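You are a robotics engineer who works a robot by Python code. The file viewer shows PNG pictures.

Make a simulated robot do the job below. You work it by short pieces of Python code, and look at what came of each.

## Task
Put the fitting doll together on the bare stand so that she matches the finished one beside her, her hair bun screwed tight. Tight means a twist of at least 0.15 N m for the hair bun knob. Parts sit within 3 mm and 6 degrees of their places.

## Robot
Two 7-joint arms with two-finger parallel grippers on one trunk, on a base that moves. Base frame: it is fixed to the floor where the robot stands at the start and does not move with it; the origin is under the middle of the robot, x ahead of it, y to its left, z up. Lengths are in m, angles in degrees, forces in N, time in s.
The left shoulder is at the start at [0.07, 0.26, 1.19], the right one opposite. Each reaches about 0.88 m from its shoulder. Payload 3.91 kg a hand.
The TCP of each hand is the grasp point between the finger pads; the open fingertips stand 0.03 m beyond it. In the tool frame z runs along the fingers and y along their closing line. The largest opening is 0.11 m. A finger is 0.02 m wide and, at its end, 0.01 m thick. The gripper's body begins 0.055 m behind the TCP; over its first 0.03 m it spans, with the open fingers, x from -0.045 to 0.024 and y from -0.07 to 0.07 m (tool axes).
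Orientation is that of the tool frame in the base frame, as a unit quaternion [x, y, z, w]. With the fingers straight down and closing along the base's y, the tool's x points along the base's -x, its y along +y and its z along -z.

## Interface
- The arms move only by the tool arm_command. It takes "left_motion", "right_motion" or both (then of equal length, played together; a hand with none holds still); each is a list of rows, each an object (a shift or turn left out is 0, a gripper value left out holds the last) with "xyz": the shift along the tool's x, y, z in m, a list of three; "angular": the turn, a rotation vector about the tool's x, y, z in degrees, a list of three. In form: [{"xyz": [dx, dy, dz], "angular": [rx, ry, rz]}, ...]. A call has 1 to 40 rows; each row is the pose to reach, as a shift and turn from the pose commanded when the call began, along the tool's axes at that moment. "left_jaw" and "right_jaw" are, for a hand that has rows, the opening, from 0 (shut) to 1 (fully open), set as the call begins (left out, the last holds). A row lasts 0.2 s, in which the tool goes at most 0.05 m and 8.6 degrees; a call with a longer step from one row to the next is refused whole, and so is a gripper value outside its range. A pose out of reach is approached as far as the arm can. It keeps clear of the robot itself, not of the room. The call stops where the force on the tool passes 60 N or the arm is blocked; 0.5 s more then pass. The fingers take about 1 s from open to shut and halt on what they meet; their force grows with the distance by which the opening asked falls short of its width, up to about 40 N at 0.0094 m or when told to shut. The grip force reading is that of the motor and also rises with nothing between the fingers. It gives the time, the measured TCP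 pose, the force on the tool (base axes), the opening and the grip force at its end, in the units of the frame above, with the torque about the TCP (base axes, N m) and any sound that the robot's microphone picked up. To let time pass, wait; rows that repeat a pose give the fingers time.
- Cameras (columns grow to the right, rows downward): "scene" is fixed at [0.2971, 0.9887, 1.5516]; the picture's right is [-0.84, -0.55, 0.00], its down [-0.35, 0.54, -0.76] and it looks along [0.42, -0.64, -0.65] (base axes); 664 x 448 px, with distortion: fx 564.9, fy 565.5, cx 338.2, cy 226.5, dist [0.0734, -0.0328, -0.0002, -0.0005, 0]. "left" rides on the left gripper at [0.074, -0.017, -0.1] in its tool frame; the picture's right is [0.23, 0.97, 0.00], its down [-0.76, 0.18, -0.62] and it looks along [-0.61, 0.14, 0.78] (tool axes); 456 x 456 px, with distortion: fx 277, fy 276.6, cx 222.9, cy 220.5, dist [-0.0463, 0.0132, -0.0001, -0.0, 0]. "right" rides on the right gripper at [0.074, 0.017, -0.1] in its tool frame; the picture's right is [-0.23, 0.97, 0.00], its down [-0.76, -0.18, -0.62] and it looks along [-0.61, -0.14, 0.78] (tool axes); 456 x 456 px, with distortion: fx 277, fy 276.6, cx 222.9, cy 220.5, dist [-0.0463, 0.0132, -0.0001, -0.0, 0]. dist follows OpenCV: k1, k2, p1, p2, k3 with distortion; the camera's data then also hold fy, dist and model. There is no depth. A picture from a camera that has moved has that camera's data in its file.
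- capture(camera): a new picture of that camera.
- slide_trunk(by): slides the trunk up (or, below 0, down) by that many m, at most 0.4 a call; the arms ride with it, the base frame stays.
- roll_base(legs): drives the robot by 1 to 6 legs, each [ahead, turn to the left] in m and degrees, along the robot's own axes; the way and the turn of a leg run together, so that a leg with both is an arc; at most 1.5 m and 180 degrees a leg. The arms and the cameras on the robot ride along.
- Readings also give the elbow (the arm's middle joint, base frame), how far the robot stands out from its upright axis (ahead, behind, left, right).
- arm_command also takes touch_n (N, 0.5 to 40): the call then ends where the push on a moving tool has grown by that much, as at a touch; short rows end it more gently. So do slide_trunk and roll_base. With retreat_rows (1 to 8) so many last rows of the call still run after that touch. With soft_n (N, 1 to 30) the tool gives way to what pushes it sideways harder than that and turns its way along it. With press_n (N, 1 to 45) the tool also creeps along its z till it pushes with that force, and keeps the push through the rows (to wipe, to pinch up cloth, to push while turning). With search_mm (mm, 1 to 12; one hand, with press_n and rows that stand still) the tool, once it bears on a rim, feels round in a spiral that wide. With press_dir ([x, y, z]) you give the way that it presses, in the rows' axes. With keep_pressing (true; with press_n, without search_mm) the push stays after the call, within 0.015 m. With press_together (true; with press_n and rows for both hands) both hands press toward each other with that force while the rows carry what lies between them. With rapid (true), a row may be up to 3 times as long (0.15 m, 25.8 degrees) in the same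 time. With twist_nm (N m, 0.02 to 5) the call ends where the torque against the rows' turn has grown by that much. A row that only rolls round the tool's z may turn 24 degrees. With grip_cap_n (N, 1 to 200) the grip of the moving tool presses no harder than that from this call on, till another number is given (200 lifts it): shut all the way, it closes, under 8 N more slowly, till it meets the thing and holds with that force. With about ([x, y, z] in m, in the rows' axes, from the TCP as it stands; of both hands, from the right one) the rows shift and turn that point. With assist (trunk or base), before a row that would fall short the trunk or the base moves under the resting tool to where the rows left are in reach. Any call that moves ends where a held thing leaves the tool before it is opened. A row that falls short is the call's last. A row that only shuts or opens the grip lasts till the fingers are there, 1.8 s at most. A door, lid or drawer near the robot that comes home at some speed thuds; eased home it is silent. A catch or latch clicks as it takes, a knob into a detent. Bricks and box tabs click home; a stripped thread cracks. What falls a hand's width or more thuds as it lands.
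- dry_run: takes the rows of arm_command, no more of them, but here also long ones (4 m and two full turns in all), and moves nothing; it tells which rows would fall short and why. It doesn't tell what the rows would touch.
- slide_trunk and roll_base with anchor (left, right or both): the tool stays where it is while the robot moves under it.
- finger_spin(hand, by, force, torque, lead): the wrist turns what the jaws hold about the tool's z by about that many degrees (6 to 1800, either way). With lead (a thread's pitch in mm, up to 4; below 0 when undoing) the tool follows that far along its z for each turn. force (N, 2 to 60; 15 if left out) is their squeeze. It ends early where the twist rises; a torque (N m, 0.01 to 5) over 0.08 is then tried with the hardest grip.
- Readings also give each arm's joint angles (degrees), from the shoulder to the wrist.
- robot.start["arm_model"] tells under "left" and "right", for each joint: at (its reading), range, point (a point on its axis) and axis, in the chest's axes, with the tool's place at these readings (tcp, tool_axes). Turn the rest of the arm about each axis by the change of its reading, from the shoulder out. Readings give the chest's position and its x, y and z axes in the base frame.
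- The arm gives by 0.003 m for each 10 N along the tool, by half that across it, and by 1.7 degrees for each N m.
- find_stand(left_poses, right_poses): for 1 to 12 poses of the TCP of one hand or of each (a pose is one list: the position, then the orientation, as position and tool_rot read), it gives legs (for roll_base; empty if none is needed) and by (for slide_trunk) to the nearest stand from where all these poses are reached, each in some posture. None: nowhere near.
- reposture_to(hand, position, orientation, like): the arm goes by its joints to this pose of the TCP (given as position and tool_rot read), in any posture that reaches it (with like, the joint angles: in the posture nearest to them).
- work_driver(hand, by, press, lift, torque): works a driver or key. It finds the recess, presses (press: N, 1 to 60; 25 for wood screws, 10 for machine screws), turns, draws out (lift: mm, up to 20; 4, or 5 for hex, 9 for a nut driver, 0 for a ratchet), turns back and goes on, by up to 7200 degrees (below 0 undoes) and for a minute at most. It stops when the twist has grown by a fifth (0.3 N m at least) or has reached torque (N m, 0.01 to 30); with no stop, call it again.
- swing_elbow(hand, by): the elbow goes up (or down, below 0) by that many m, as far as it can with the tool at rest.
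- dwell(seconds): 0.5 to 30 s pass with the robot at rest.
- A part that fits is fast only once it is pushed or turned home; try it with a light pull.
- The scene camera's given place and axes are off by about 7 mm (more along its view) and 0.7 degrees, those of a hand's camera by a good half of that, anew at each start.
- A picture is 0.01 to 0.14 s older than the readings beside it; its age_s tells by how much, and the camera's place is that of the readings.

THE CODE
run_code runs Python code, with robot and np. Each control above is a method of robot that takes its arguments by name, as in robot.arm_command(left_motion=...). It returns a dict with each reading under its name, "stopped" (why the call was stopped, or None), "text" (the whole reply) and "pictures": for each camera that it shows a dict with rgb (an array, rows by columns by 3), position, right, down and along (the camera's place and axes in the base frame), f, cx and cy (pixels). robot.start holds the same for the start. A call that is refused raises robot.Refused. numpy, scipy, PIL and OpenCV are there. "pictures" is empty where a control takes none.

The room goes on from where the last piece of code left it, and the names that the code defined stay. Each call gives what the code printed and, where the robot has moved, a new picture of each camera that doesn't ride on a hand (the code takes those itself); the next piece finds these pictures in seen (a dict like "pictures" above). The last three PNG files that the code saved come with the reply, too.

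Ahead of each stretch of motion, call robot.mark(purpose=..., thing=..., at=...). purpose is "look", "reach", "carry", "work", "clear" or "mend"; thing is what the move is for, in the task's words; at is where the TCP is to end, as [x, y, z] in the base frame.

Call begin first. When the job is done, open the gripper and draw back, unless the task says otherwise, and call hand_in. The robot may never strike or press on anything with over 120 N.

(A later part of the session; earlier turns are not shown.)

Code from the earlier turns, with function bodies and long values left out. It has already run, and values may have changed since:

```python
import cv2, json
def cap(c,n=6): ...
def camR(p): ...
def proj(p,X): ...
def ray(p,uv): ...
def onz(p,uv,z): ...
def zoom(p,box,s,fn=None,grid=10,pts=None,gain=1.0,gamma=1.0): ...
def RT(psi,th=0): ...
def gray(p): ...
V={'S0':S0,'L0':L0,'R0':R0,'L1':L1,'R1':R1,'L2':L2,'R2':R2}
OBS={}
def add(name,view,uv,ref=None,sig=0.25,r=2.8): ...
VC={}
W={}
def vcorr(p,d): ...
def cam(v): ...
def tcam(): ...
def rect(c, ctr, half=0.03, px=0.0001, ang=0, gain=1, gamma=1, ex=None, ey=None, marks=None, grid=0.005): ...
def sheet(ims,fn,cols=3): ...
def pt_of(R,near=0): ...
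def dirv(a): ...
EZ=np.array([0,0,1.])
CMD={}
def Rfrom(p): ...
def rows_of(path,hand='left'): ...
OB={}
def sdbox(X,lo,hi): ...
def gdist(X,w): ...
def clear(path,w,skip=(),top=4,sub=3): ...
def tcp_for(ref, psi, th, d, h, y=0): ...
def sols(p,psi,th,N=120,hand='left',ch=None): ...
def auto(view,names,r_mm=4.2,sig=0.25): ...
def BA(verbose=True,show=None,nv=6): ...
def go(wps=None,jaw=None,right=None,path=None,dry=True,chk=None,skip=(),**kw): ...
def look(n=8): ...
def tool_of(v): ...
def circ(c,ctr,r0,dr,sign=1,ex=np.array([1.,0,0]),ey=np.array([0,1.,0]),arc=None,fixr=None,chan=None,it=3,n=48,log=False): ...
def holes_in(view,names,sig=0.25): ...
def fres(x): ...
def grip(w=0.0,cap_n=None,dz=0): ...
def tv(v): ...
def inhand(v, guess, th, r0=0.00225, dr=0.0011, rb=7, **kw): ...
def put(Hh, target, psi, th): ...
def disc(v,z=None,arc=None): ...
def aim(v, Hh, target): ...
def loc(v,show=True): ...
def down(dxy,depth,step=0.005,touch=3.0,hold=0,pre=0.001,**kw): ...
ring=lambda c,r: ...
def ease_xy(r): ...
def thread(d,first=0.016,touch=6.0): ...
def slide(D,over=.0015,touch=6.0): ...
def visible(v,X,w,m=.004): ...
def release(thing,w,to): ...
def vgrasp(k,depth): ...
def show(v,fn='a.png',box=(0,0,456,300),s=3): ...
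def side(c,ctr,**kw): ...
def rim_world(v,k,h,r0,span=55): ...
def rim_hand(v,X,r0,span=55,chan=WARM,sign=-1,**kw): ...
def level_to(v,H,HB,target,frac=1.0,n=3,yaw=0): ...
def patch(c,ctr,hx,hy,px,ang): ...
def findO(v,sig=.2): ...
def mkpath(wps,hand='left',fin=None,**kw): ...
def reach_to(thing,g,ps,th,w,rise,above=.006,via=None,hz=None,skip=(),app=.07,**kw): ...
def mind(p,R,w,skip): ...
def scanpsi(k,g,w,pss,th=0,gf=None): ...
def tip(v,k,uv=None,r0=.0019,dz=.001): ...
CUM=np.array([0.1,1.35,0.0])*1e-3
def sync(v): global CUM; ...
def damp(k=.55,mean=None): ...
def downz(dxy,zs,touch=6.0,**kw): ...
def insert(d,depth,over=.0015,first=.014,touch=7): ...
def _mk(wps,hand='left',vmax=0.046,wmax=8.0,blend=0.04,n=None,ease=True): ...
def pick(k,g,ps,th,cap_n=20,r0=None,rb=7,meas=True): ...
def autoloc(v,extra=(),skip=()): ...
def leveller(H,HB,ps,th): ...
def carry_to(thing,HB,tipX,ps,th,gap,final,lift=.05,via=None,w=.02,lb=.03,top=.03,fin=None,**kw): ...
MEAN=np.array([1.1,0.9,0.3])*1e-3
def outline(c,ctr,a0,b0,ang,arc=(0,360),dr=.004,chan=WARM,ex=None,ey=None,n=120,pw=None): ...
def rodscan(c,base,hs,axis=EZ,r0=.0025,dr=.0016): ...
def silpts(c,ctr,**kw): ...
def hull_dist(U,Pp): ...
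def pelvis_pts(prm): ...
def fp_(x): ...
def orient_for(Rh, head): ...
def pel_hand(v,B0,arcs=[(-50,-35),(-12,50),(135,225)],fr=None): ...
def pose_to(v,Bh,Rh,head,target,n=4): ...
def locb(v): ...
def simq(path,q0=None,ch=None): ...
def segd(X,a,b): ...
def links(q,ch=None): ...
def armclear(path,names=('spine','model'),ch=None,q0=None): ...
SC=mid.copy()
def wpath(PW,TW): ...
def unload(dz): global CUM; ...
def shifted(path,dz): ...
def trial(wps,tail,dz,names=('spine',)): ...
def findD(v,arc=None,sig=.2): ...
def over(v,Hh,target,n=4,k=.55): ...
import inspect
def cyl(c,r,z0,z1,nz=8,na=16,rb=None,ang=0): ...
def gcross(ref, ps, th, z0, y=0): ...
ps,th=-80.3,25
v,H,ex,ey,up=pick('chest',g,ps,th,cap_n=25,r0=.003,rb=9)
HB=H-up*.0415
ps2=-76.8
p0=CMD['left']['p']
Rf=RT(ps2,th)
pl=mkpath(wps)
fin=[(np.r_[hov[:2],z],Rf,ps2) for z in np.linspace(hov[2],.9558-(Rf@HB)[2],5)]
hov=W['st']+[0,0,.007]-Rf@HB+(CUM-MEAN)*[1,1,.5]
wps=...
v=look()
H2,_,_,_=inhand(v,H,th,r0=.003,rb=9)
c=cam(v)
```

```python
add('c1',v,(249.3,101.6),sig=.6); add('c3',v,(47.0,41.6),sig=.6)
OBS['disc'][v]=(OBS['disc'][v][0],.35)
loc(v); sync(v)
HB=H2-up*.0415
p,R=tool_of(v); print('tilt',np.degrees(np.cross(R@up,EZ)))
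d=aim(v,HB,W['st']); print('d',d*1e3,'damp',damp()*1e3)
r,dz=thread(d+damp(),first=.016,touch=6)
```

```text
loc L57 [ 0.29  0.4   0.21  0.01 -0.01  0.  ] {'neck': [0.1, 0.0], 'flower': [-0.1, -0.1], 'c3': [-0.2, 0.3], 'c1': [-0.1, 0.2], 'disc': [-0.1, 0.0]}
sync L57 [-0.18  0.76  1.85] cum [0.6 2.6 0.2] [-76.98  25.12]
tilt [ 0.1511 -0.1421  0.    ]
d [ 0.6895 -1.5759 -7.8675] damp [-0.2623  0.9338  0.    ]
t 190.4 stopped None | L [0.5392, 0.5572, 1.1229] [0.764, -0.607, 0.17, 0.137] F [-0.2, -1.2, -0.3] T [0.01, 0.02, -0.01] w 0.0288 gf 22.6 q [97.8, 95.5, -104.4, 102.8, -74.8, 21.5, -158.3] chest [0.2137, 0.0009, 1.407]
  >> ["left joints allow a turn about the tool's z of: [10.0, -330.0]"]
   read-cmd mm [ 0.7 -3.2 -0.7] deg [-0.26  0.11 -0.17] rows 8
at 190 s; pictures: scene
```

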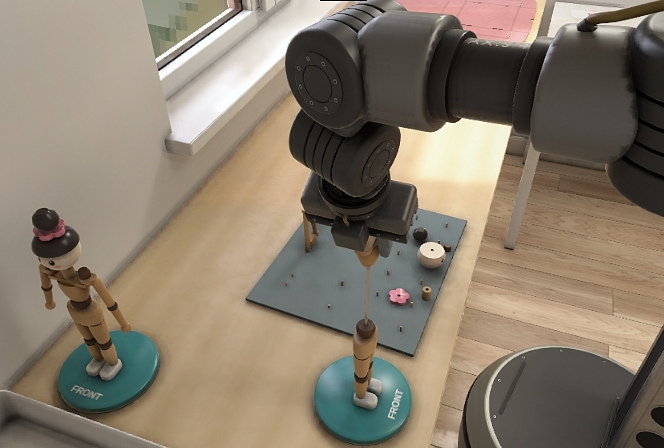

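```python
D=(CMD['left']['p']+CMD['left']['R']@HB)[2]-.9558; print('to go',D)
r=slide(D,over=.001,touch=7)
v=look(); zoom(V[v],(0,0,456,456),2,'a.png',grid=20)
V['S58']=cap('scene',8); zoom(V['S58'],(310,270,420,430),6,'b.png')
```

```text
to go 0.12415737772303759
t 192.6 stopped stopped in row 8 (left hand): the force on the tool changed by as much as was asked; the commanded pose now lies on the row's line, as far along as the tool got | L [0.5385, 0.5579, 1.0923] [0.764, -0.607, 0.169, 0.136] F [-0.5, -0.7, 0.8] T [-0.01, -0.02, 0.03] w 0.0288 gf 23.2 q [93.8, 94.5, -107.7, 101.6, -67.9, 20.6, -158.9] chest [0.2135, 0.0008, 1.4069]
  >> ["left joints allow a turn about the tool's z of: [10.0, -330.0]", "stopped in row 8 (left hand): the force on the tool changed by as much as was asked; the commanded pose now lies on the row's line, as far along as the tool got"]
   read-cmd mm [0. 0. 0.] deg [-0.1   0.13 -0.17] rows 28
at 193 s; pictures: scene, a.png, b.png
```

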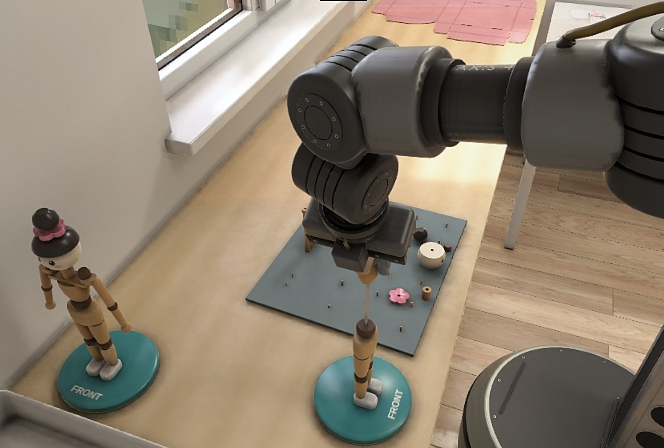

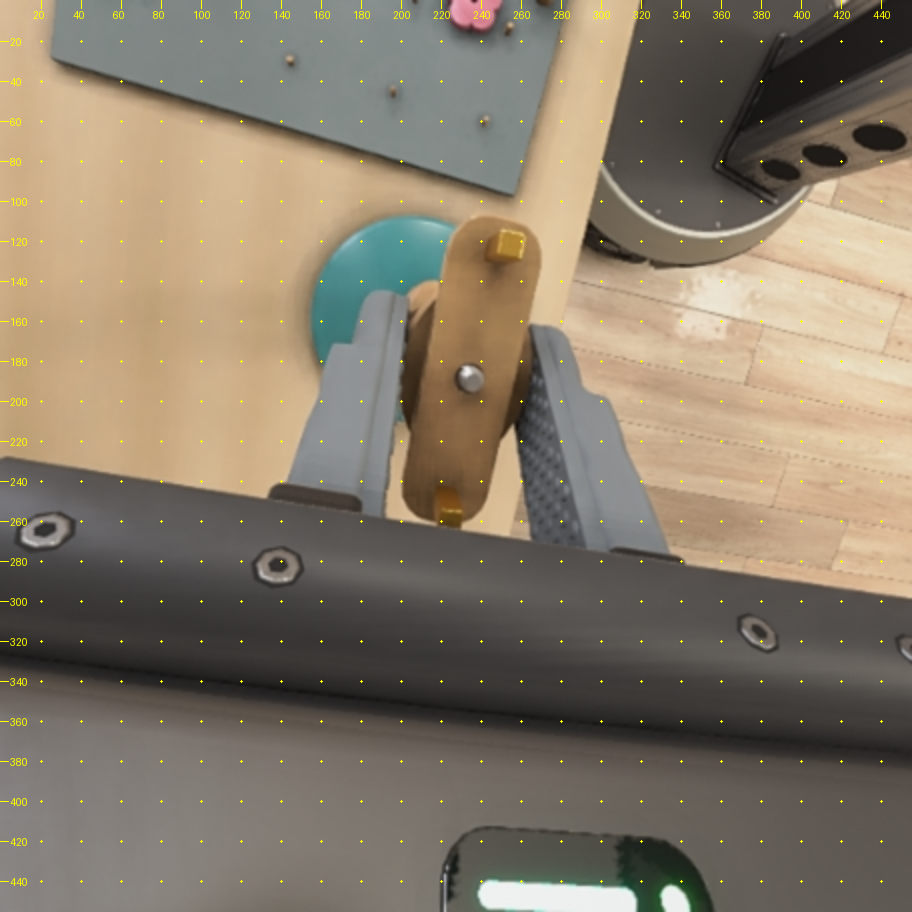

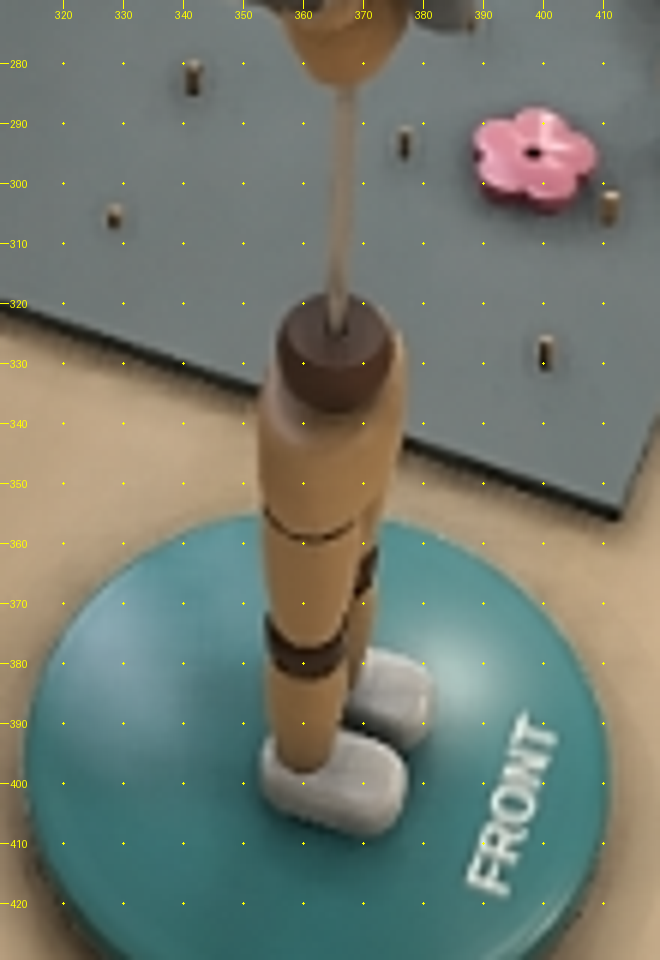

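```python
def shiftpx(a,b,box):
    x0,y0,x1,y1=box; A=gray(V[a])[y0:y1,x0:x1].astype(np.float32); B=gray(V[b])[y0:y1,x0:x1].astype(np.float32)
    M=np.eye(2,3,dtype=np.float32); cc,M=cv2.findTransformECC(A,B,M,cv2.MOTION_EUCLIDEAN,(3,100,1e-6),None,3)
    ctr=np.array([(x1-x0)/2,(y1-y0)/2]); return np.round(M[:,:2]@ctr+M[:,2]-ctr,2),round(np.degrees(np.arctan2(M[1,0],M[0,0])),2),round(cc,3)
print(shiftpx('S55','S58',(305,365,420,447)))
D=(CMD['left']['p']+CMD['left']['R']@HB)[2]-.9558; print('to go',D)
r=slide(D,over=.001,touch=9)
v=look(); zoom(V[v],(0,0,456,456),2,'c.png',grid=20)
V['S59']=cap('scene',8); zoom(V['S59'],(310,270,420,430),6,'a.png'); print(shiftpx('S55','S59',(305,365,420,447)))
```

```text
(array([ 0.02, -0.  ]), np.float32(-0.02), 1.0)
to go 0.09281747587507705
t 197.2 stopped None | L [0.5383, 0.5572, 0.9998] [0.764, -0.607, 0.169, 0.136] F [-1.8, 0.4, 7.1] T [0.0, 0.09, 0.02] w 0.0288 gf 23.4 q [81.2, 87.8, -117.3, 94.8, -45.7, 20.6, -159.7] chest [0.2132, -0.0009, 1.4062]
  >> ["left joints allow a turn about the tool's z of: [10.0, -330.0]"]
   read-cmd mm [-0.1 -2.9  1.3] deg [-0.1   0.13 -0.17] rows 21
(array([-0.02,  0.  ]), np.float32(0.01), 1.0)
at 197 s; pictures: scene, c.png, a.png
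```

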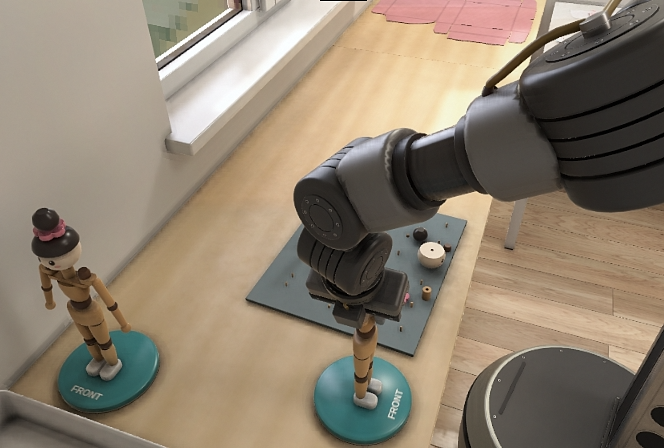

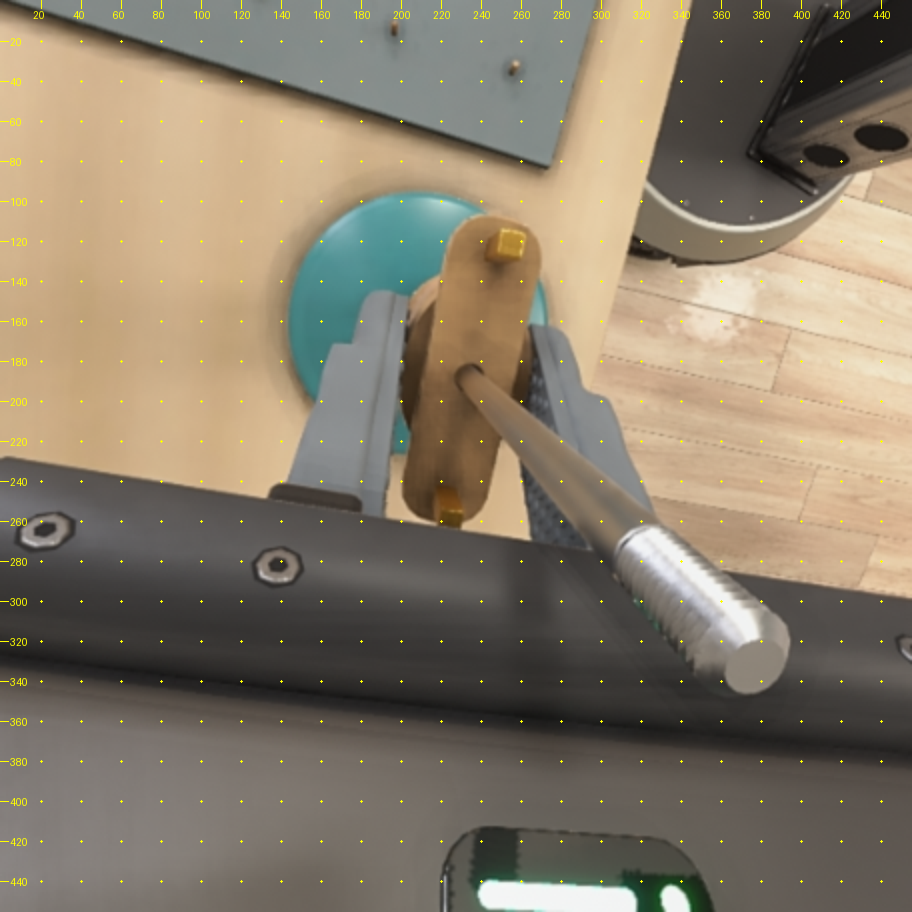

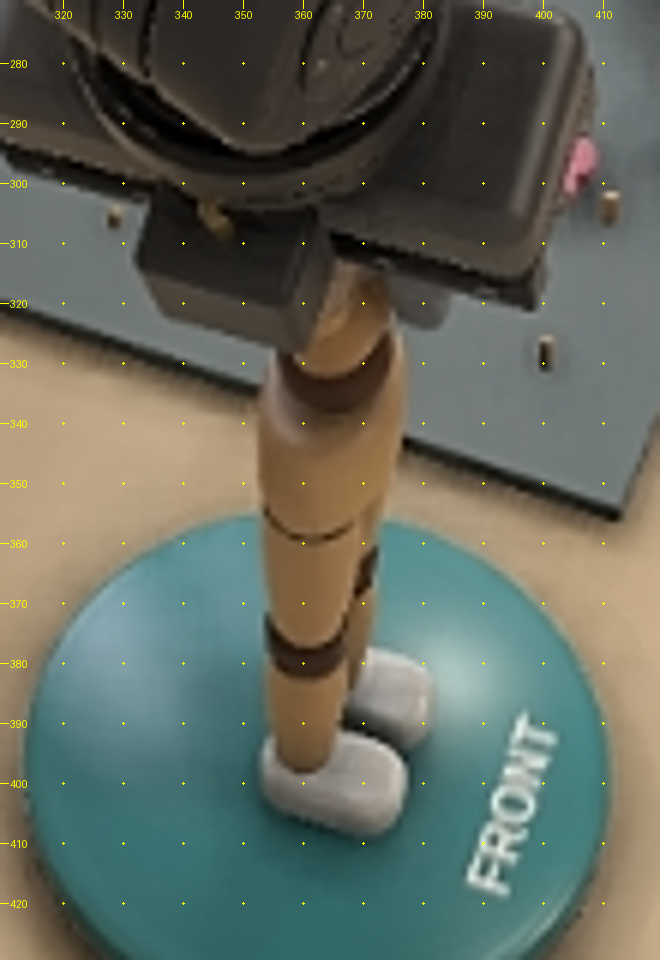

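```python
vS=v; t=tv(v)
Xt=None
d_=ray(t,(376.5,332.5)); A=np.c_[up,-d_]; s_=np.linalg.lstsq(A,t['position']-H2,rcond=None)[0]; print('tip above chest top',s_[0]*1e3,'miss',np.round((H2+up*s_[0]-t['position']-d_*s_[1])*1e3,2))
findD(v); loc(v); p,R=tool_of(v); print(p+R@H2, pt_of(R,-77))
good=[]
for vv in V:
    if vv[0]!='L' and vv[0]!='R': continue
    c=cam(vv)
    for k in('arm1','arm2'):
        uv=proj(c,W[k]); dd=(camR(c)@(W[k]-c['position']))
        if dd[2]>0 and 10<uv[0]<445 and 10<uv[1]<260 and np.linalg.norm(dd)<.33: good.append((vv,k,round(np.linalg.norm(dd),3),np.round(uv).tolist()))
print(good)
```

```text
tip above chest top 98.03066504250211 miss [-0.18 -0.13 -0.08]
disc L59 22 [ 1.27 -1.14  0.  ] r 74.70 e 0.05
loc L59 [-0.86  0.76  0.06  0.02  0.02 -0.  ] {'disc': [0.1, 0.3]}
[0.5409 0.5516 0.9982] (np.float64(-77.00155312559187), np.float64(25.20171802985985))
[('L13', 'arm1', np.float64(0.081), [62.0, 68.0])]
at 197 s; pictures: none, as the robot has not moved
```

```python
good=[]
for vv in V:
    if vv[0] not in 'LR': continue
    c=cam(vv)
    for k in('arm1','arm2'):
        uv=proj(c,W[k]); dd=(camR(c)@(W[k]-c['position']))
        if dd[2]>0 and 0<uv[0]<455 and 0<uv[1]<455: good.append((vv,k,round(float(np.linalg.norm(dd)),3),np.round(uv).tolist()))
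print(good)
sheet([zoom(V['L13'],(0,0,230,260),4,grid=20),zoom(V['S55'],(25,200,165,420),6)],'b.png')
sheet([side(cam(vv),W[k]+[0,-.015,-.045],half=.07,px=.00025) for vv in('L0','R0','S58') for k in('arm1','arm2')],'c.png')
```

```text
[('L0', 'arm1', 0.557, [120.0, 291.0]), ('L0', 'arm2', 0.595, [66.0, 288.0]), ('R0', 'arm2', 0.552, [396.0, 302.0]), ('L1', 'arm1', 0.404, [117.0, 197.0]), ('L1', 'arm2', 0.447, [44.0, 193.0]), ('R1', 'arm2', 0.401, [423.0, 198.0]), ('L2', 'arm1', 0.495, [137.0, 161.0]), ('L2', 'arm2', 0.531, [78.0, 158.0]), ('R2', 'arm1', 0.521, [453.0, 133.0]), ('R2', 'arm2', 0.481, [381.0, 158.0]), ('L13', 'arm1', 0.081, [62.0, 68.0]), ('L18', 'arm2', 0.392, [386.0, 434.0]), ('L20', 'arm1', 0.466, [319.0, 351.0]), ('L20', 'arm2', 0.544, [290.0, 378.0]), ('L21', 'arm1', 0.457, [324.0, 366.0]), ('L21', 'arm2', 0.536, [293.0, 392.0]), ('L22', 'arm1', 0.431, [342.0, 443.0]), ('L26', 'arm1', 0.445, [327.0, 349.0]), ('L26', 'arm2', 0.523, [295.0, 378.0]), ('L27', 'arm1', 0.409, [359.0, 452.0]), ('L30', 'arm1', 0.437, [330.0, 361.0]), ('L30', 'arm2', 0.515, [297.0, 389.0]), ('L31', 'arm1', 0.412, [353.0, 435.0]), ('L31', 'arm2', 0.494, [311.0, 455.0])]
at 197 s; pictures: b.png, c.png
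```

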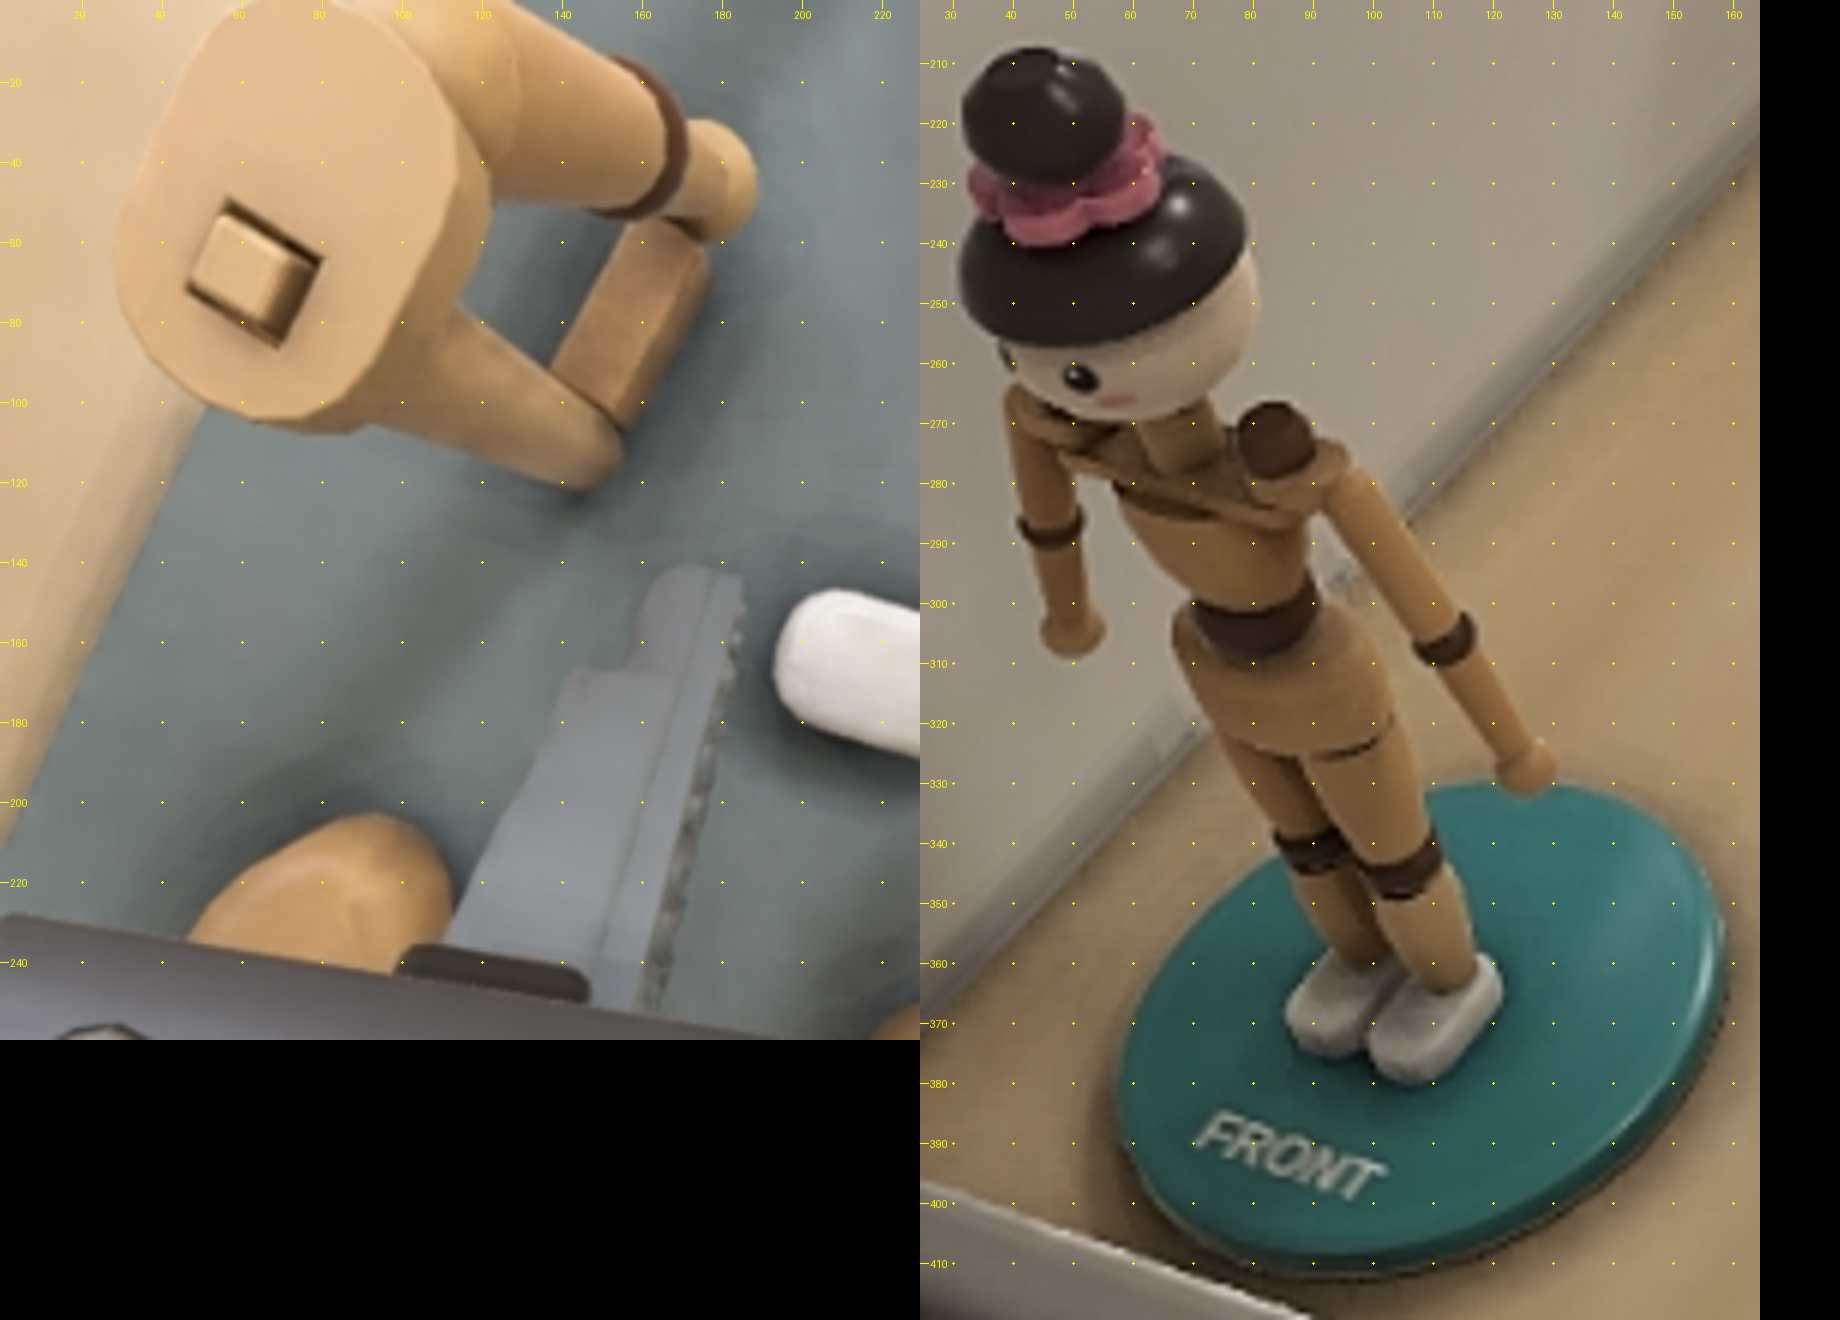

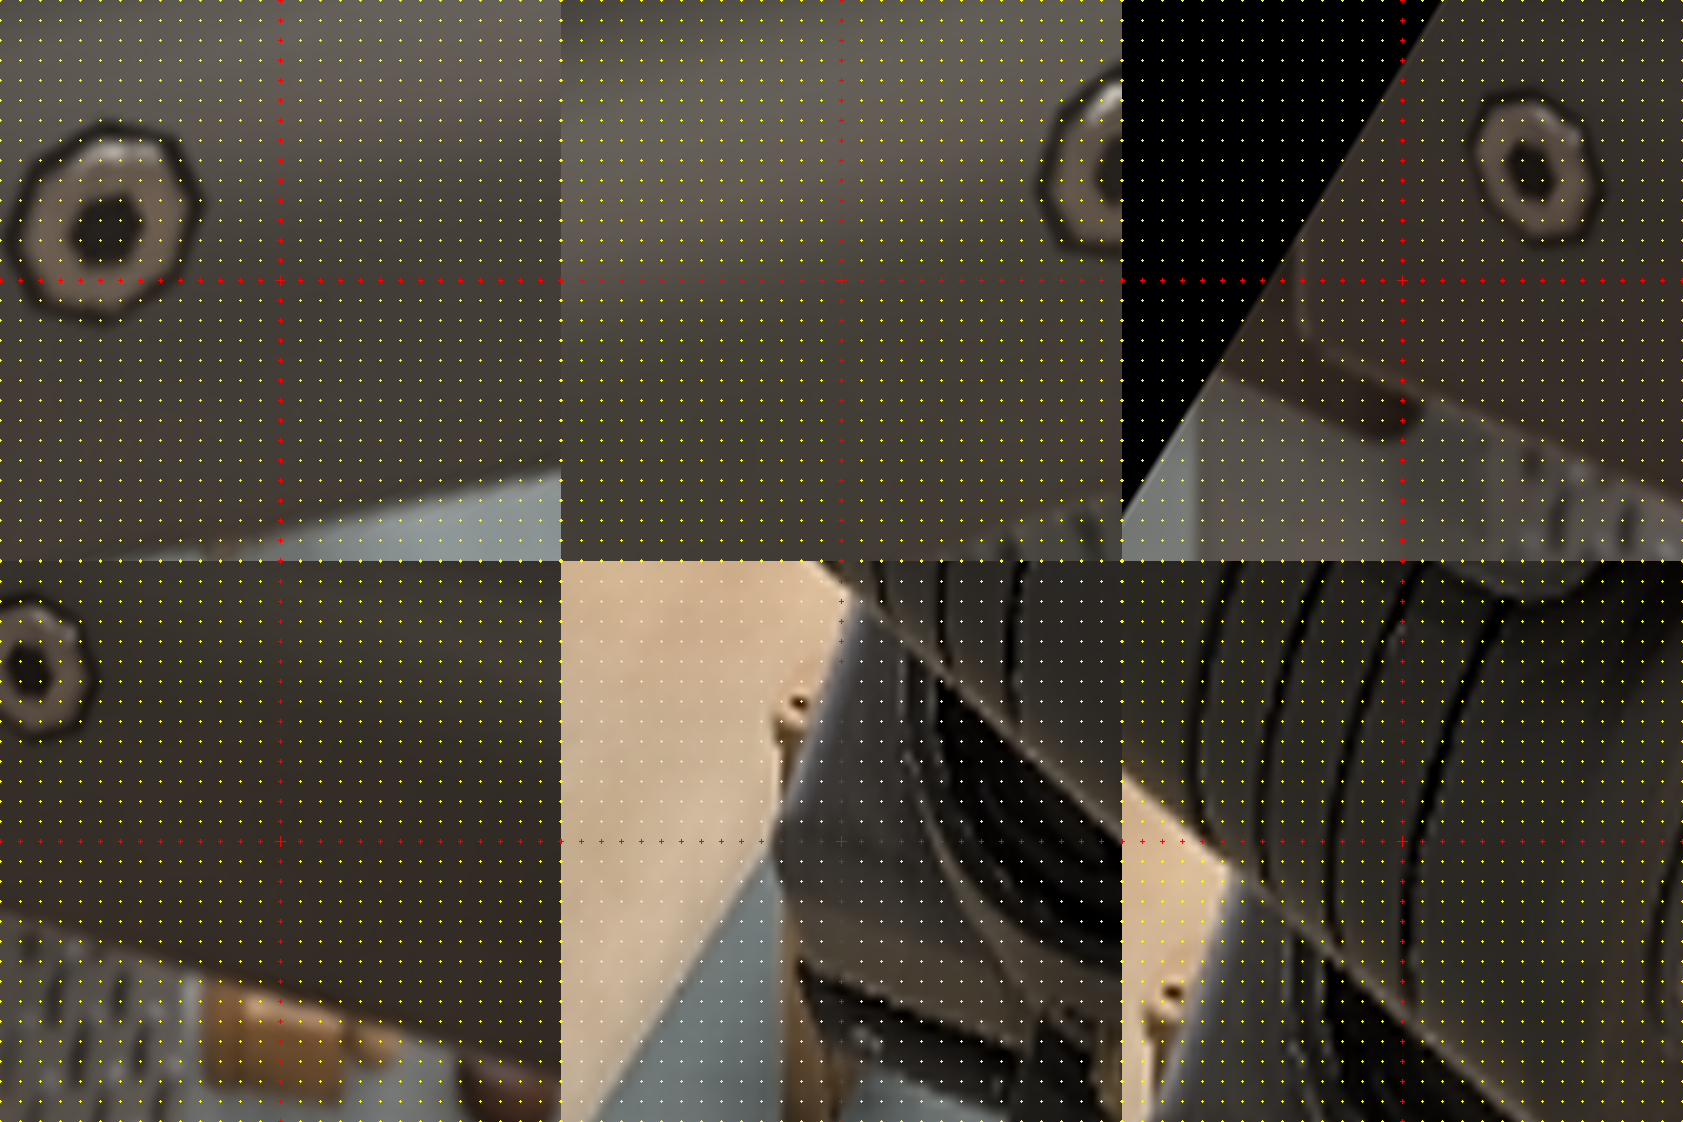

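```python
sheet([rect(cam('L13'),W['arm1']+[0,-.005,0],half=.025,px=.00007,ang=9.7),zoom(V['S0'],(290,165,350,260),8),zoom(V['L1'],(0,160,170,240),5)],'a.png',cols=3)
am=robot.start['arm_model']['left']; print(np.round(am['range']))
```

```text
[[ -66.  170.]
 [ -23.  147.]
 [-147.  147.]
 [   2.  144.]
 [ -84.   84.]
 [-115.  115.]
 [-172.  172.]]
at 197 s; pictures: none, as the robot has not moved
```

```python
NP=[0]
def nm(): NP[0]+=1; return 'p%03d.png'%NP[0]
sheet([rect(cam('L13'),W['arm1']+[0,-.005,0],half=.025,px=.00007,ang=9.7),zoom(V['S0'],(290,165,350,260),8),zoom(V['L1'],(0,160,170,240),4)],nm(),cols=3)
ZC=.998
PEG={'N':np.r_[SC[:2],ZC+.0148]+.027*dirv(-77),'P':np.r_[SC[:2],ZC+.0148]+.027*dirv(103)}
def track(p,pss,th=0):
    # follow the present posture to p, then roll the wrist through the headings
    c=CMD['left']; ps0,th0=pt_of(c['R'],c['psi']); out=[]
    for tgt in pss:
        n=14; path=[(c['p']+(p-c['p'])*f,RT(ps0+(tgt-ps0)*f,th0+(th-th0)*f),0) for f in np.arange(1,n+1)/n]
        S=simq(path); out.append((tgt,np.round(S[-1][0]).astype(int).tolist(),round(S[-1][2]),round(S[-1][1]*1e3,1)))
    for o in out: print('  ',o)
for k in('arm1','arm2'): print(k); track(W[k]+[0,0,.02],[-80,100])
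for k in PEG: print(k); track(PEG[k]+[0,0,.02],[-77,103,283])
```

```text
arm1
   (-80, [76, 27, -116, 59, -56, 5, -133], 28, np.float64(0.0))
   (100, [69, 28, -97, 55, -66, -5, 37], 18, np.float64(0.0))
arm2
   (-80, [76, 14, -116, 53, -58, 6, -127], 26, np.float64(0.0))
   (100, [70, 16, -97, 48, -68, -6, 42], 16, np.float64(0.0))
N
   (-77, [84, 83, -108, 114, -68, -10, -137], 16, np.float64(0.0))
   (103, [82, 83, -106, 114, -69, -10, 42], 15, np.float64(0.0))
   (283, [76, 83, -99, 114, -70, -11, 172], 0, np.float64(174.9))
P
   (-77, [83, 88, -107, 107, -67, -7, -149], 17, np.float64(0.0))
   (103, [82, 88, -105, 107, -67, -7, 31], 17, np.float64(0.0))
   (283, [78, 88, -102, 107, -68, -7, 172], 0, np.float64(136.3))
at 197 s; pictures: none, as the robot has not moved
```

```python
sheet([rect(cam('L13'),W['arm1']+[0,-.005,0],half=.025,px=.00008,ang=9.7),zoom(V['S0'],(290,165,350,260),7),zoom(V['L1'],(0,160,150,240),4)],nm(),cols=3)
```

```text
at 197 s; pictures: p002.png
```

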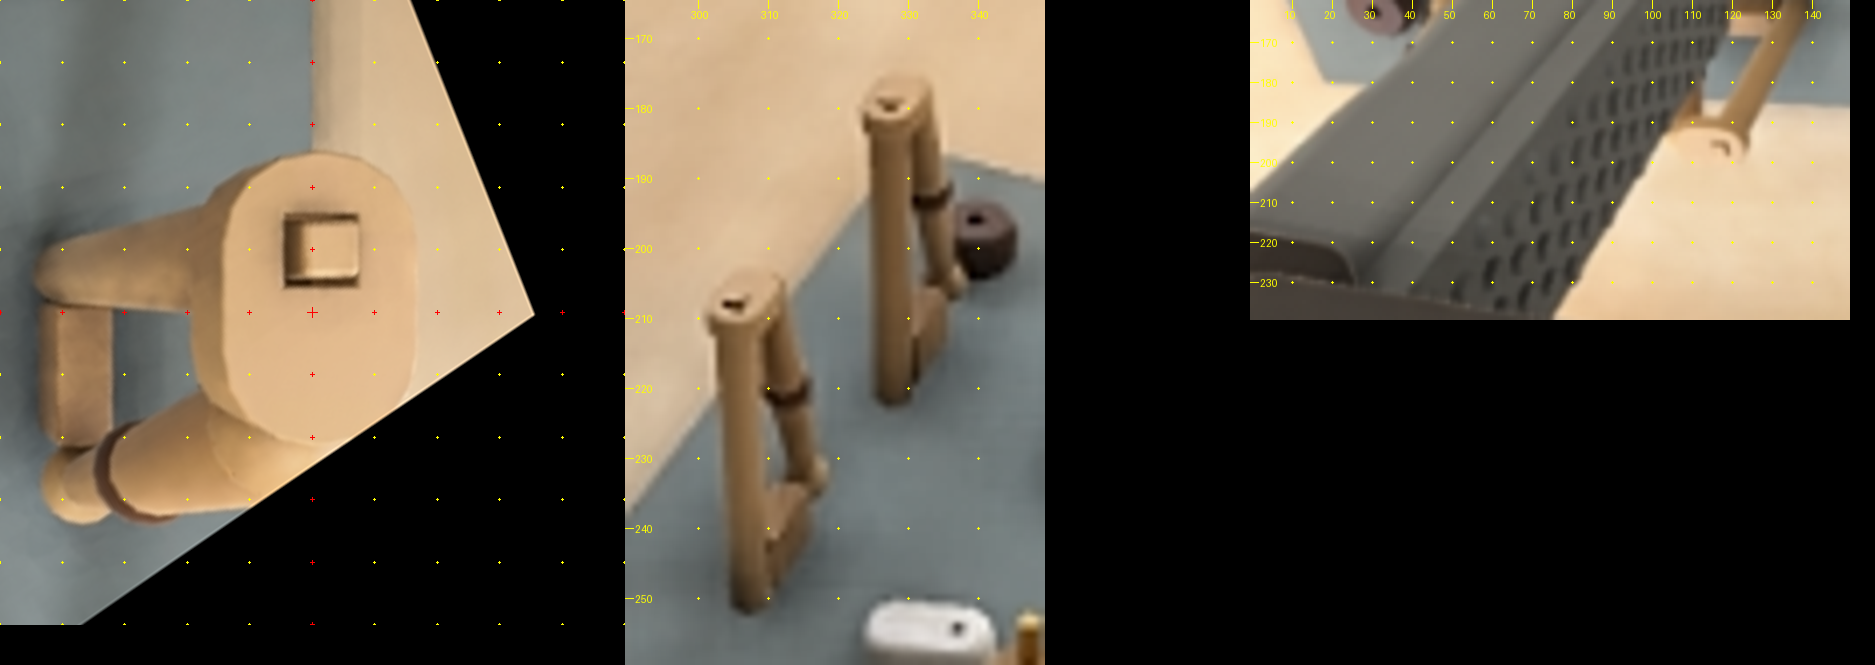

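```python
c=cam('L13'); dd=c['position']-W['arm1']; ex_=dirv(9.7); print(dd@ex_,dd@dirv(99.7),dd[2])
# near side: top edge at x=-7.2, bottom edge seen at x=-9.75 (mm)
cx=dd@ex_*1e3; hz=dd[2]*1e3; print('thickness',hz*((-7.2-cx)/(-9.75-cx)-1))
W['arm1']=W['arm1']+.0007*ex_*0
for k in list(OB):
    if k in('shoeA','shoeB','shinA','shinB','kneeA','kneeB','thighA','thighB'): print(k,np.round(OB[k].mean(0),3),end=' ')
OB['chestD']=np.r_[cyl(SC,.024,.956,.991,rb=.015,ang=103),np.array([np.r_[SC[:2],z]+a*dirv(103)+b*dirv(13) for z in(.991,.998) for a in np.linspace(-.033,.033,23) for b in np.linspace(-.01,.01,5)]),cyl(PEG['N'],.003,.998,1.013,4,8),cyl(PEG['P'],.003,.998,1.013,4,8)]
psA=99.7; gA=W['arm1']-.0045*dirv(psA)+[0,0,.03-.0052]
p0=CMD['left']['p']; top=p0+[0,0,.15]
wps=[(top,-77,25,.025),(np.r_[.64,.47,1.16],-20,15,.09),(gA+[0,0,.09],psA-8,0,.06),(gA+[0,0,.012],psA,0)]
pl=mkpath(wps); clear(pl,.038); clear(pl[3:],.038); S=armclear(pl); print(len(pl)); print(robot.dry_run(left_motion=rows_of(pl))['text'])
for p,R,q in pl: print(np.round(p,3),round(q),end=' | ')
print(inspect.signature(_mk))
```

```text
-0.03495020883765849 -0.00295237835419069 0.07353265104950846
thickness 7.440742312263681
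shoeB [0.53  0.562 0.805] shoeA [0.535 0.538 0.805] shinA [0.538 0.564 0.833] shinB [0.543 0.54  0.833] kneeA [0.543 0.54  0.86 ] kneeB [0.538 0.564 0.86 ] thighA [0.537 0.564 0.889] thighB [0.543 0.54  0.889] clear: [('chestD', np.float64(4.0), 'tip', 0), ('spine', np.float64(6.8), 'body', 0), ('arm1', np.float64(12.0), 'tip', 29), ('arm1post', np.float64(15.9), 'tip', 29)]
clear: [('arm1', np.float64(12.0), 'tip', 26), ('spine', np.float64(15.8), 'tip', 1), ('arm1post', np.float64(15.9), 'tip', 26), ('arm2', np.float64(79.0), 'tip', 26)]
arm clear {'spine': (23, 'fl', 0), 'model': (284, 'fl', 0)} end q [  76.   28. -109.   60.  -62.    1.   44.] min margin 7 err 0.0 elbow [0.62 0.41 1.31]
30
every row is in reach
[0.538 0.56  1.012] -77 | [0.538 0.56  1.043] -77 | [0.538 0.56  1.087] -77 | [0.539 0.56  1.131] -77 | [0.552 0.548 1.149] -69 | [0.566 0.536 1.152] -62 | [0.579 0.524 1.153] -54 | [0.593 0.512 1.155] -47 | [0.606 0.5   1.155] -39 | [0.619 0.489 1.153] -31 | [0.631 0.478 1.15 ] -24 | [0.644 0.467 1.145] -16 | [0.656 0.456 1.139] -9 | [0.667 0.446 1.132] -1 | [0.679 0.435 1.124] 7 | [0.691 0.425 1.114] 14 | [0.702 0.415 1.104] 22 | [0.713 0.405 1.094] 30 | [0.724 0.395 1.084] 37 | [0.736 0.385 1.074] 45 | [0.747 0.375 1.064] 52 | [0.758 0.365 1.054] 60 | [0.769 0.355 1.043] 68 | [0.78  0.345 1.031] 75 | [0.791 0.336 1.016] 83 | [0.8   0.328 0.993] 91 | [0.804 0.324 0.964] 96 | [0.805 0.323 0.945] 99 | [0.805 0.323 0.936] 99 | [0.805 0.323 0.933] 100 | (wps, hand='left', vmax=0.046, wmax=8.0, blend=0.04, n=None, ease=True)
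at 197 s; pictures: scene
```

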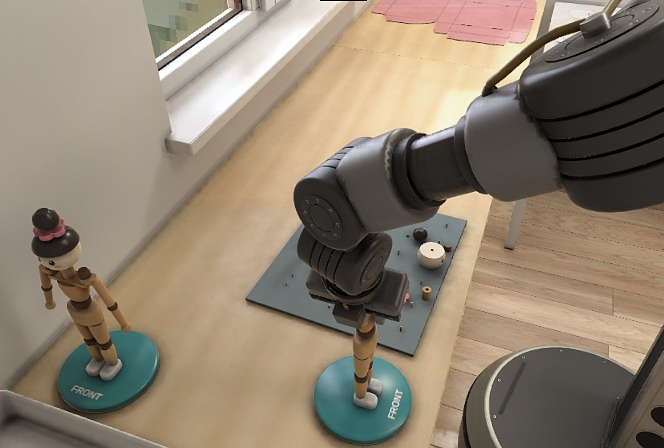

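```python
release('chest',.040,top)
vrel=look()
robot.mark(purpose='reach',thing='arm',at=gA.tolist())
r=go(wps,chk=.038)
v=look(); zoom(V[v],(60,0,400,300),4,nm(),grid=20,pts=[proj(cam(v),W['arm1'])])
sheet([rect(cam(v),W['arm1'],half=.025,px=.00007,ang=9.7)],nm())
V['S60']=cap('scene',8); zoom(V['S60'],(310,230,420,430),5,nm()); print(shiftpx('S55','S60',(305,365,420,447)))
```

```text
t 198.7 stopped None | L [0.5386, 0.5575, 0.9996] [0.764, -0.607, 0.169, 0.136] F [-0.9, -0.7, 0.6] T [0.03, 0.02, 0.02] w 0.0402 gf 0.1 q [81.2, 87.8, -117.2, 94.9, -45.8, 20.6, -159.7] chest [0.2136, -0.0004, 1.4061]
  >> ["left joints allow a turn about the tool's z of: [10.0, -330.0]"]
   read-cmd mm [ 0.2 -2.6  1.1] deg [-0.1   0.13 -0.17] rows 1
clear: [('chestD', np.float64(4.0), 'tip', 0), ('spine', np.float64(6.8), 'body', 0), ('arm1', np.float64(12.0), 'tip', 29), ('arm1post', np.float64(15.9), 'tip', 29)]
t 205.2 stopped None | L [0.8035, 0.3221, 0.9332] [0.645, 0.765, 0.001, 0.0] F [0.1, 0.4, -0.2] T [0.02, 0.0, 0.01] w 0.0402 gf 0.1 q [74.4, 28.0, -105.5, 60.1, -63.4, -1.0, 43.3] chest [0.2143, 0.0003, 1.4073]
  >> ["left joints allow a turn about the tool's z of: [240.0, -150.0]"]
   read-cmd mm [-1.3 -1.2 -0.3] deg [ 0.09 -0.07  0.03] rows 30
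(array([-0.18, -0.11]), np.float32(0.25), 0.979)
at 205 s; pictures: scene, p003.png, p004.png, p005.png
```

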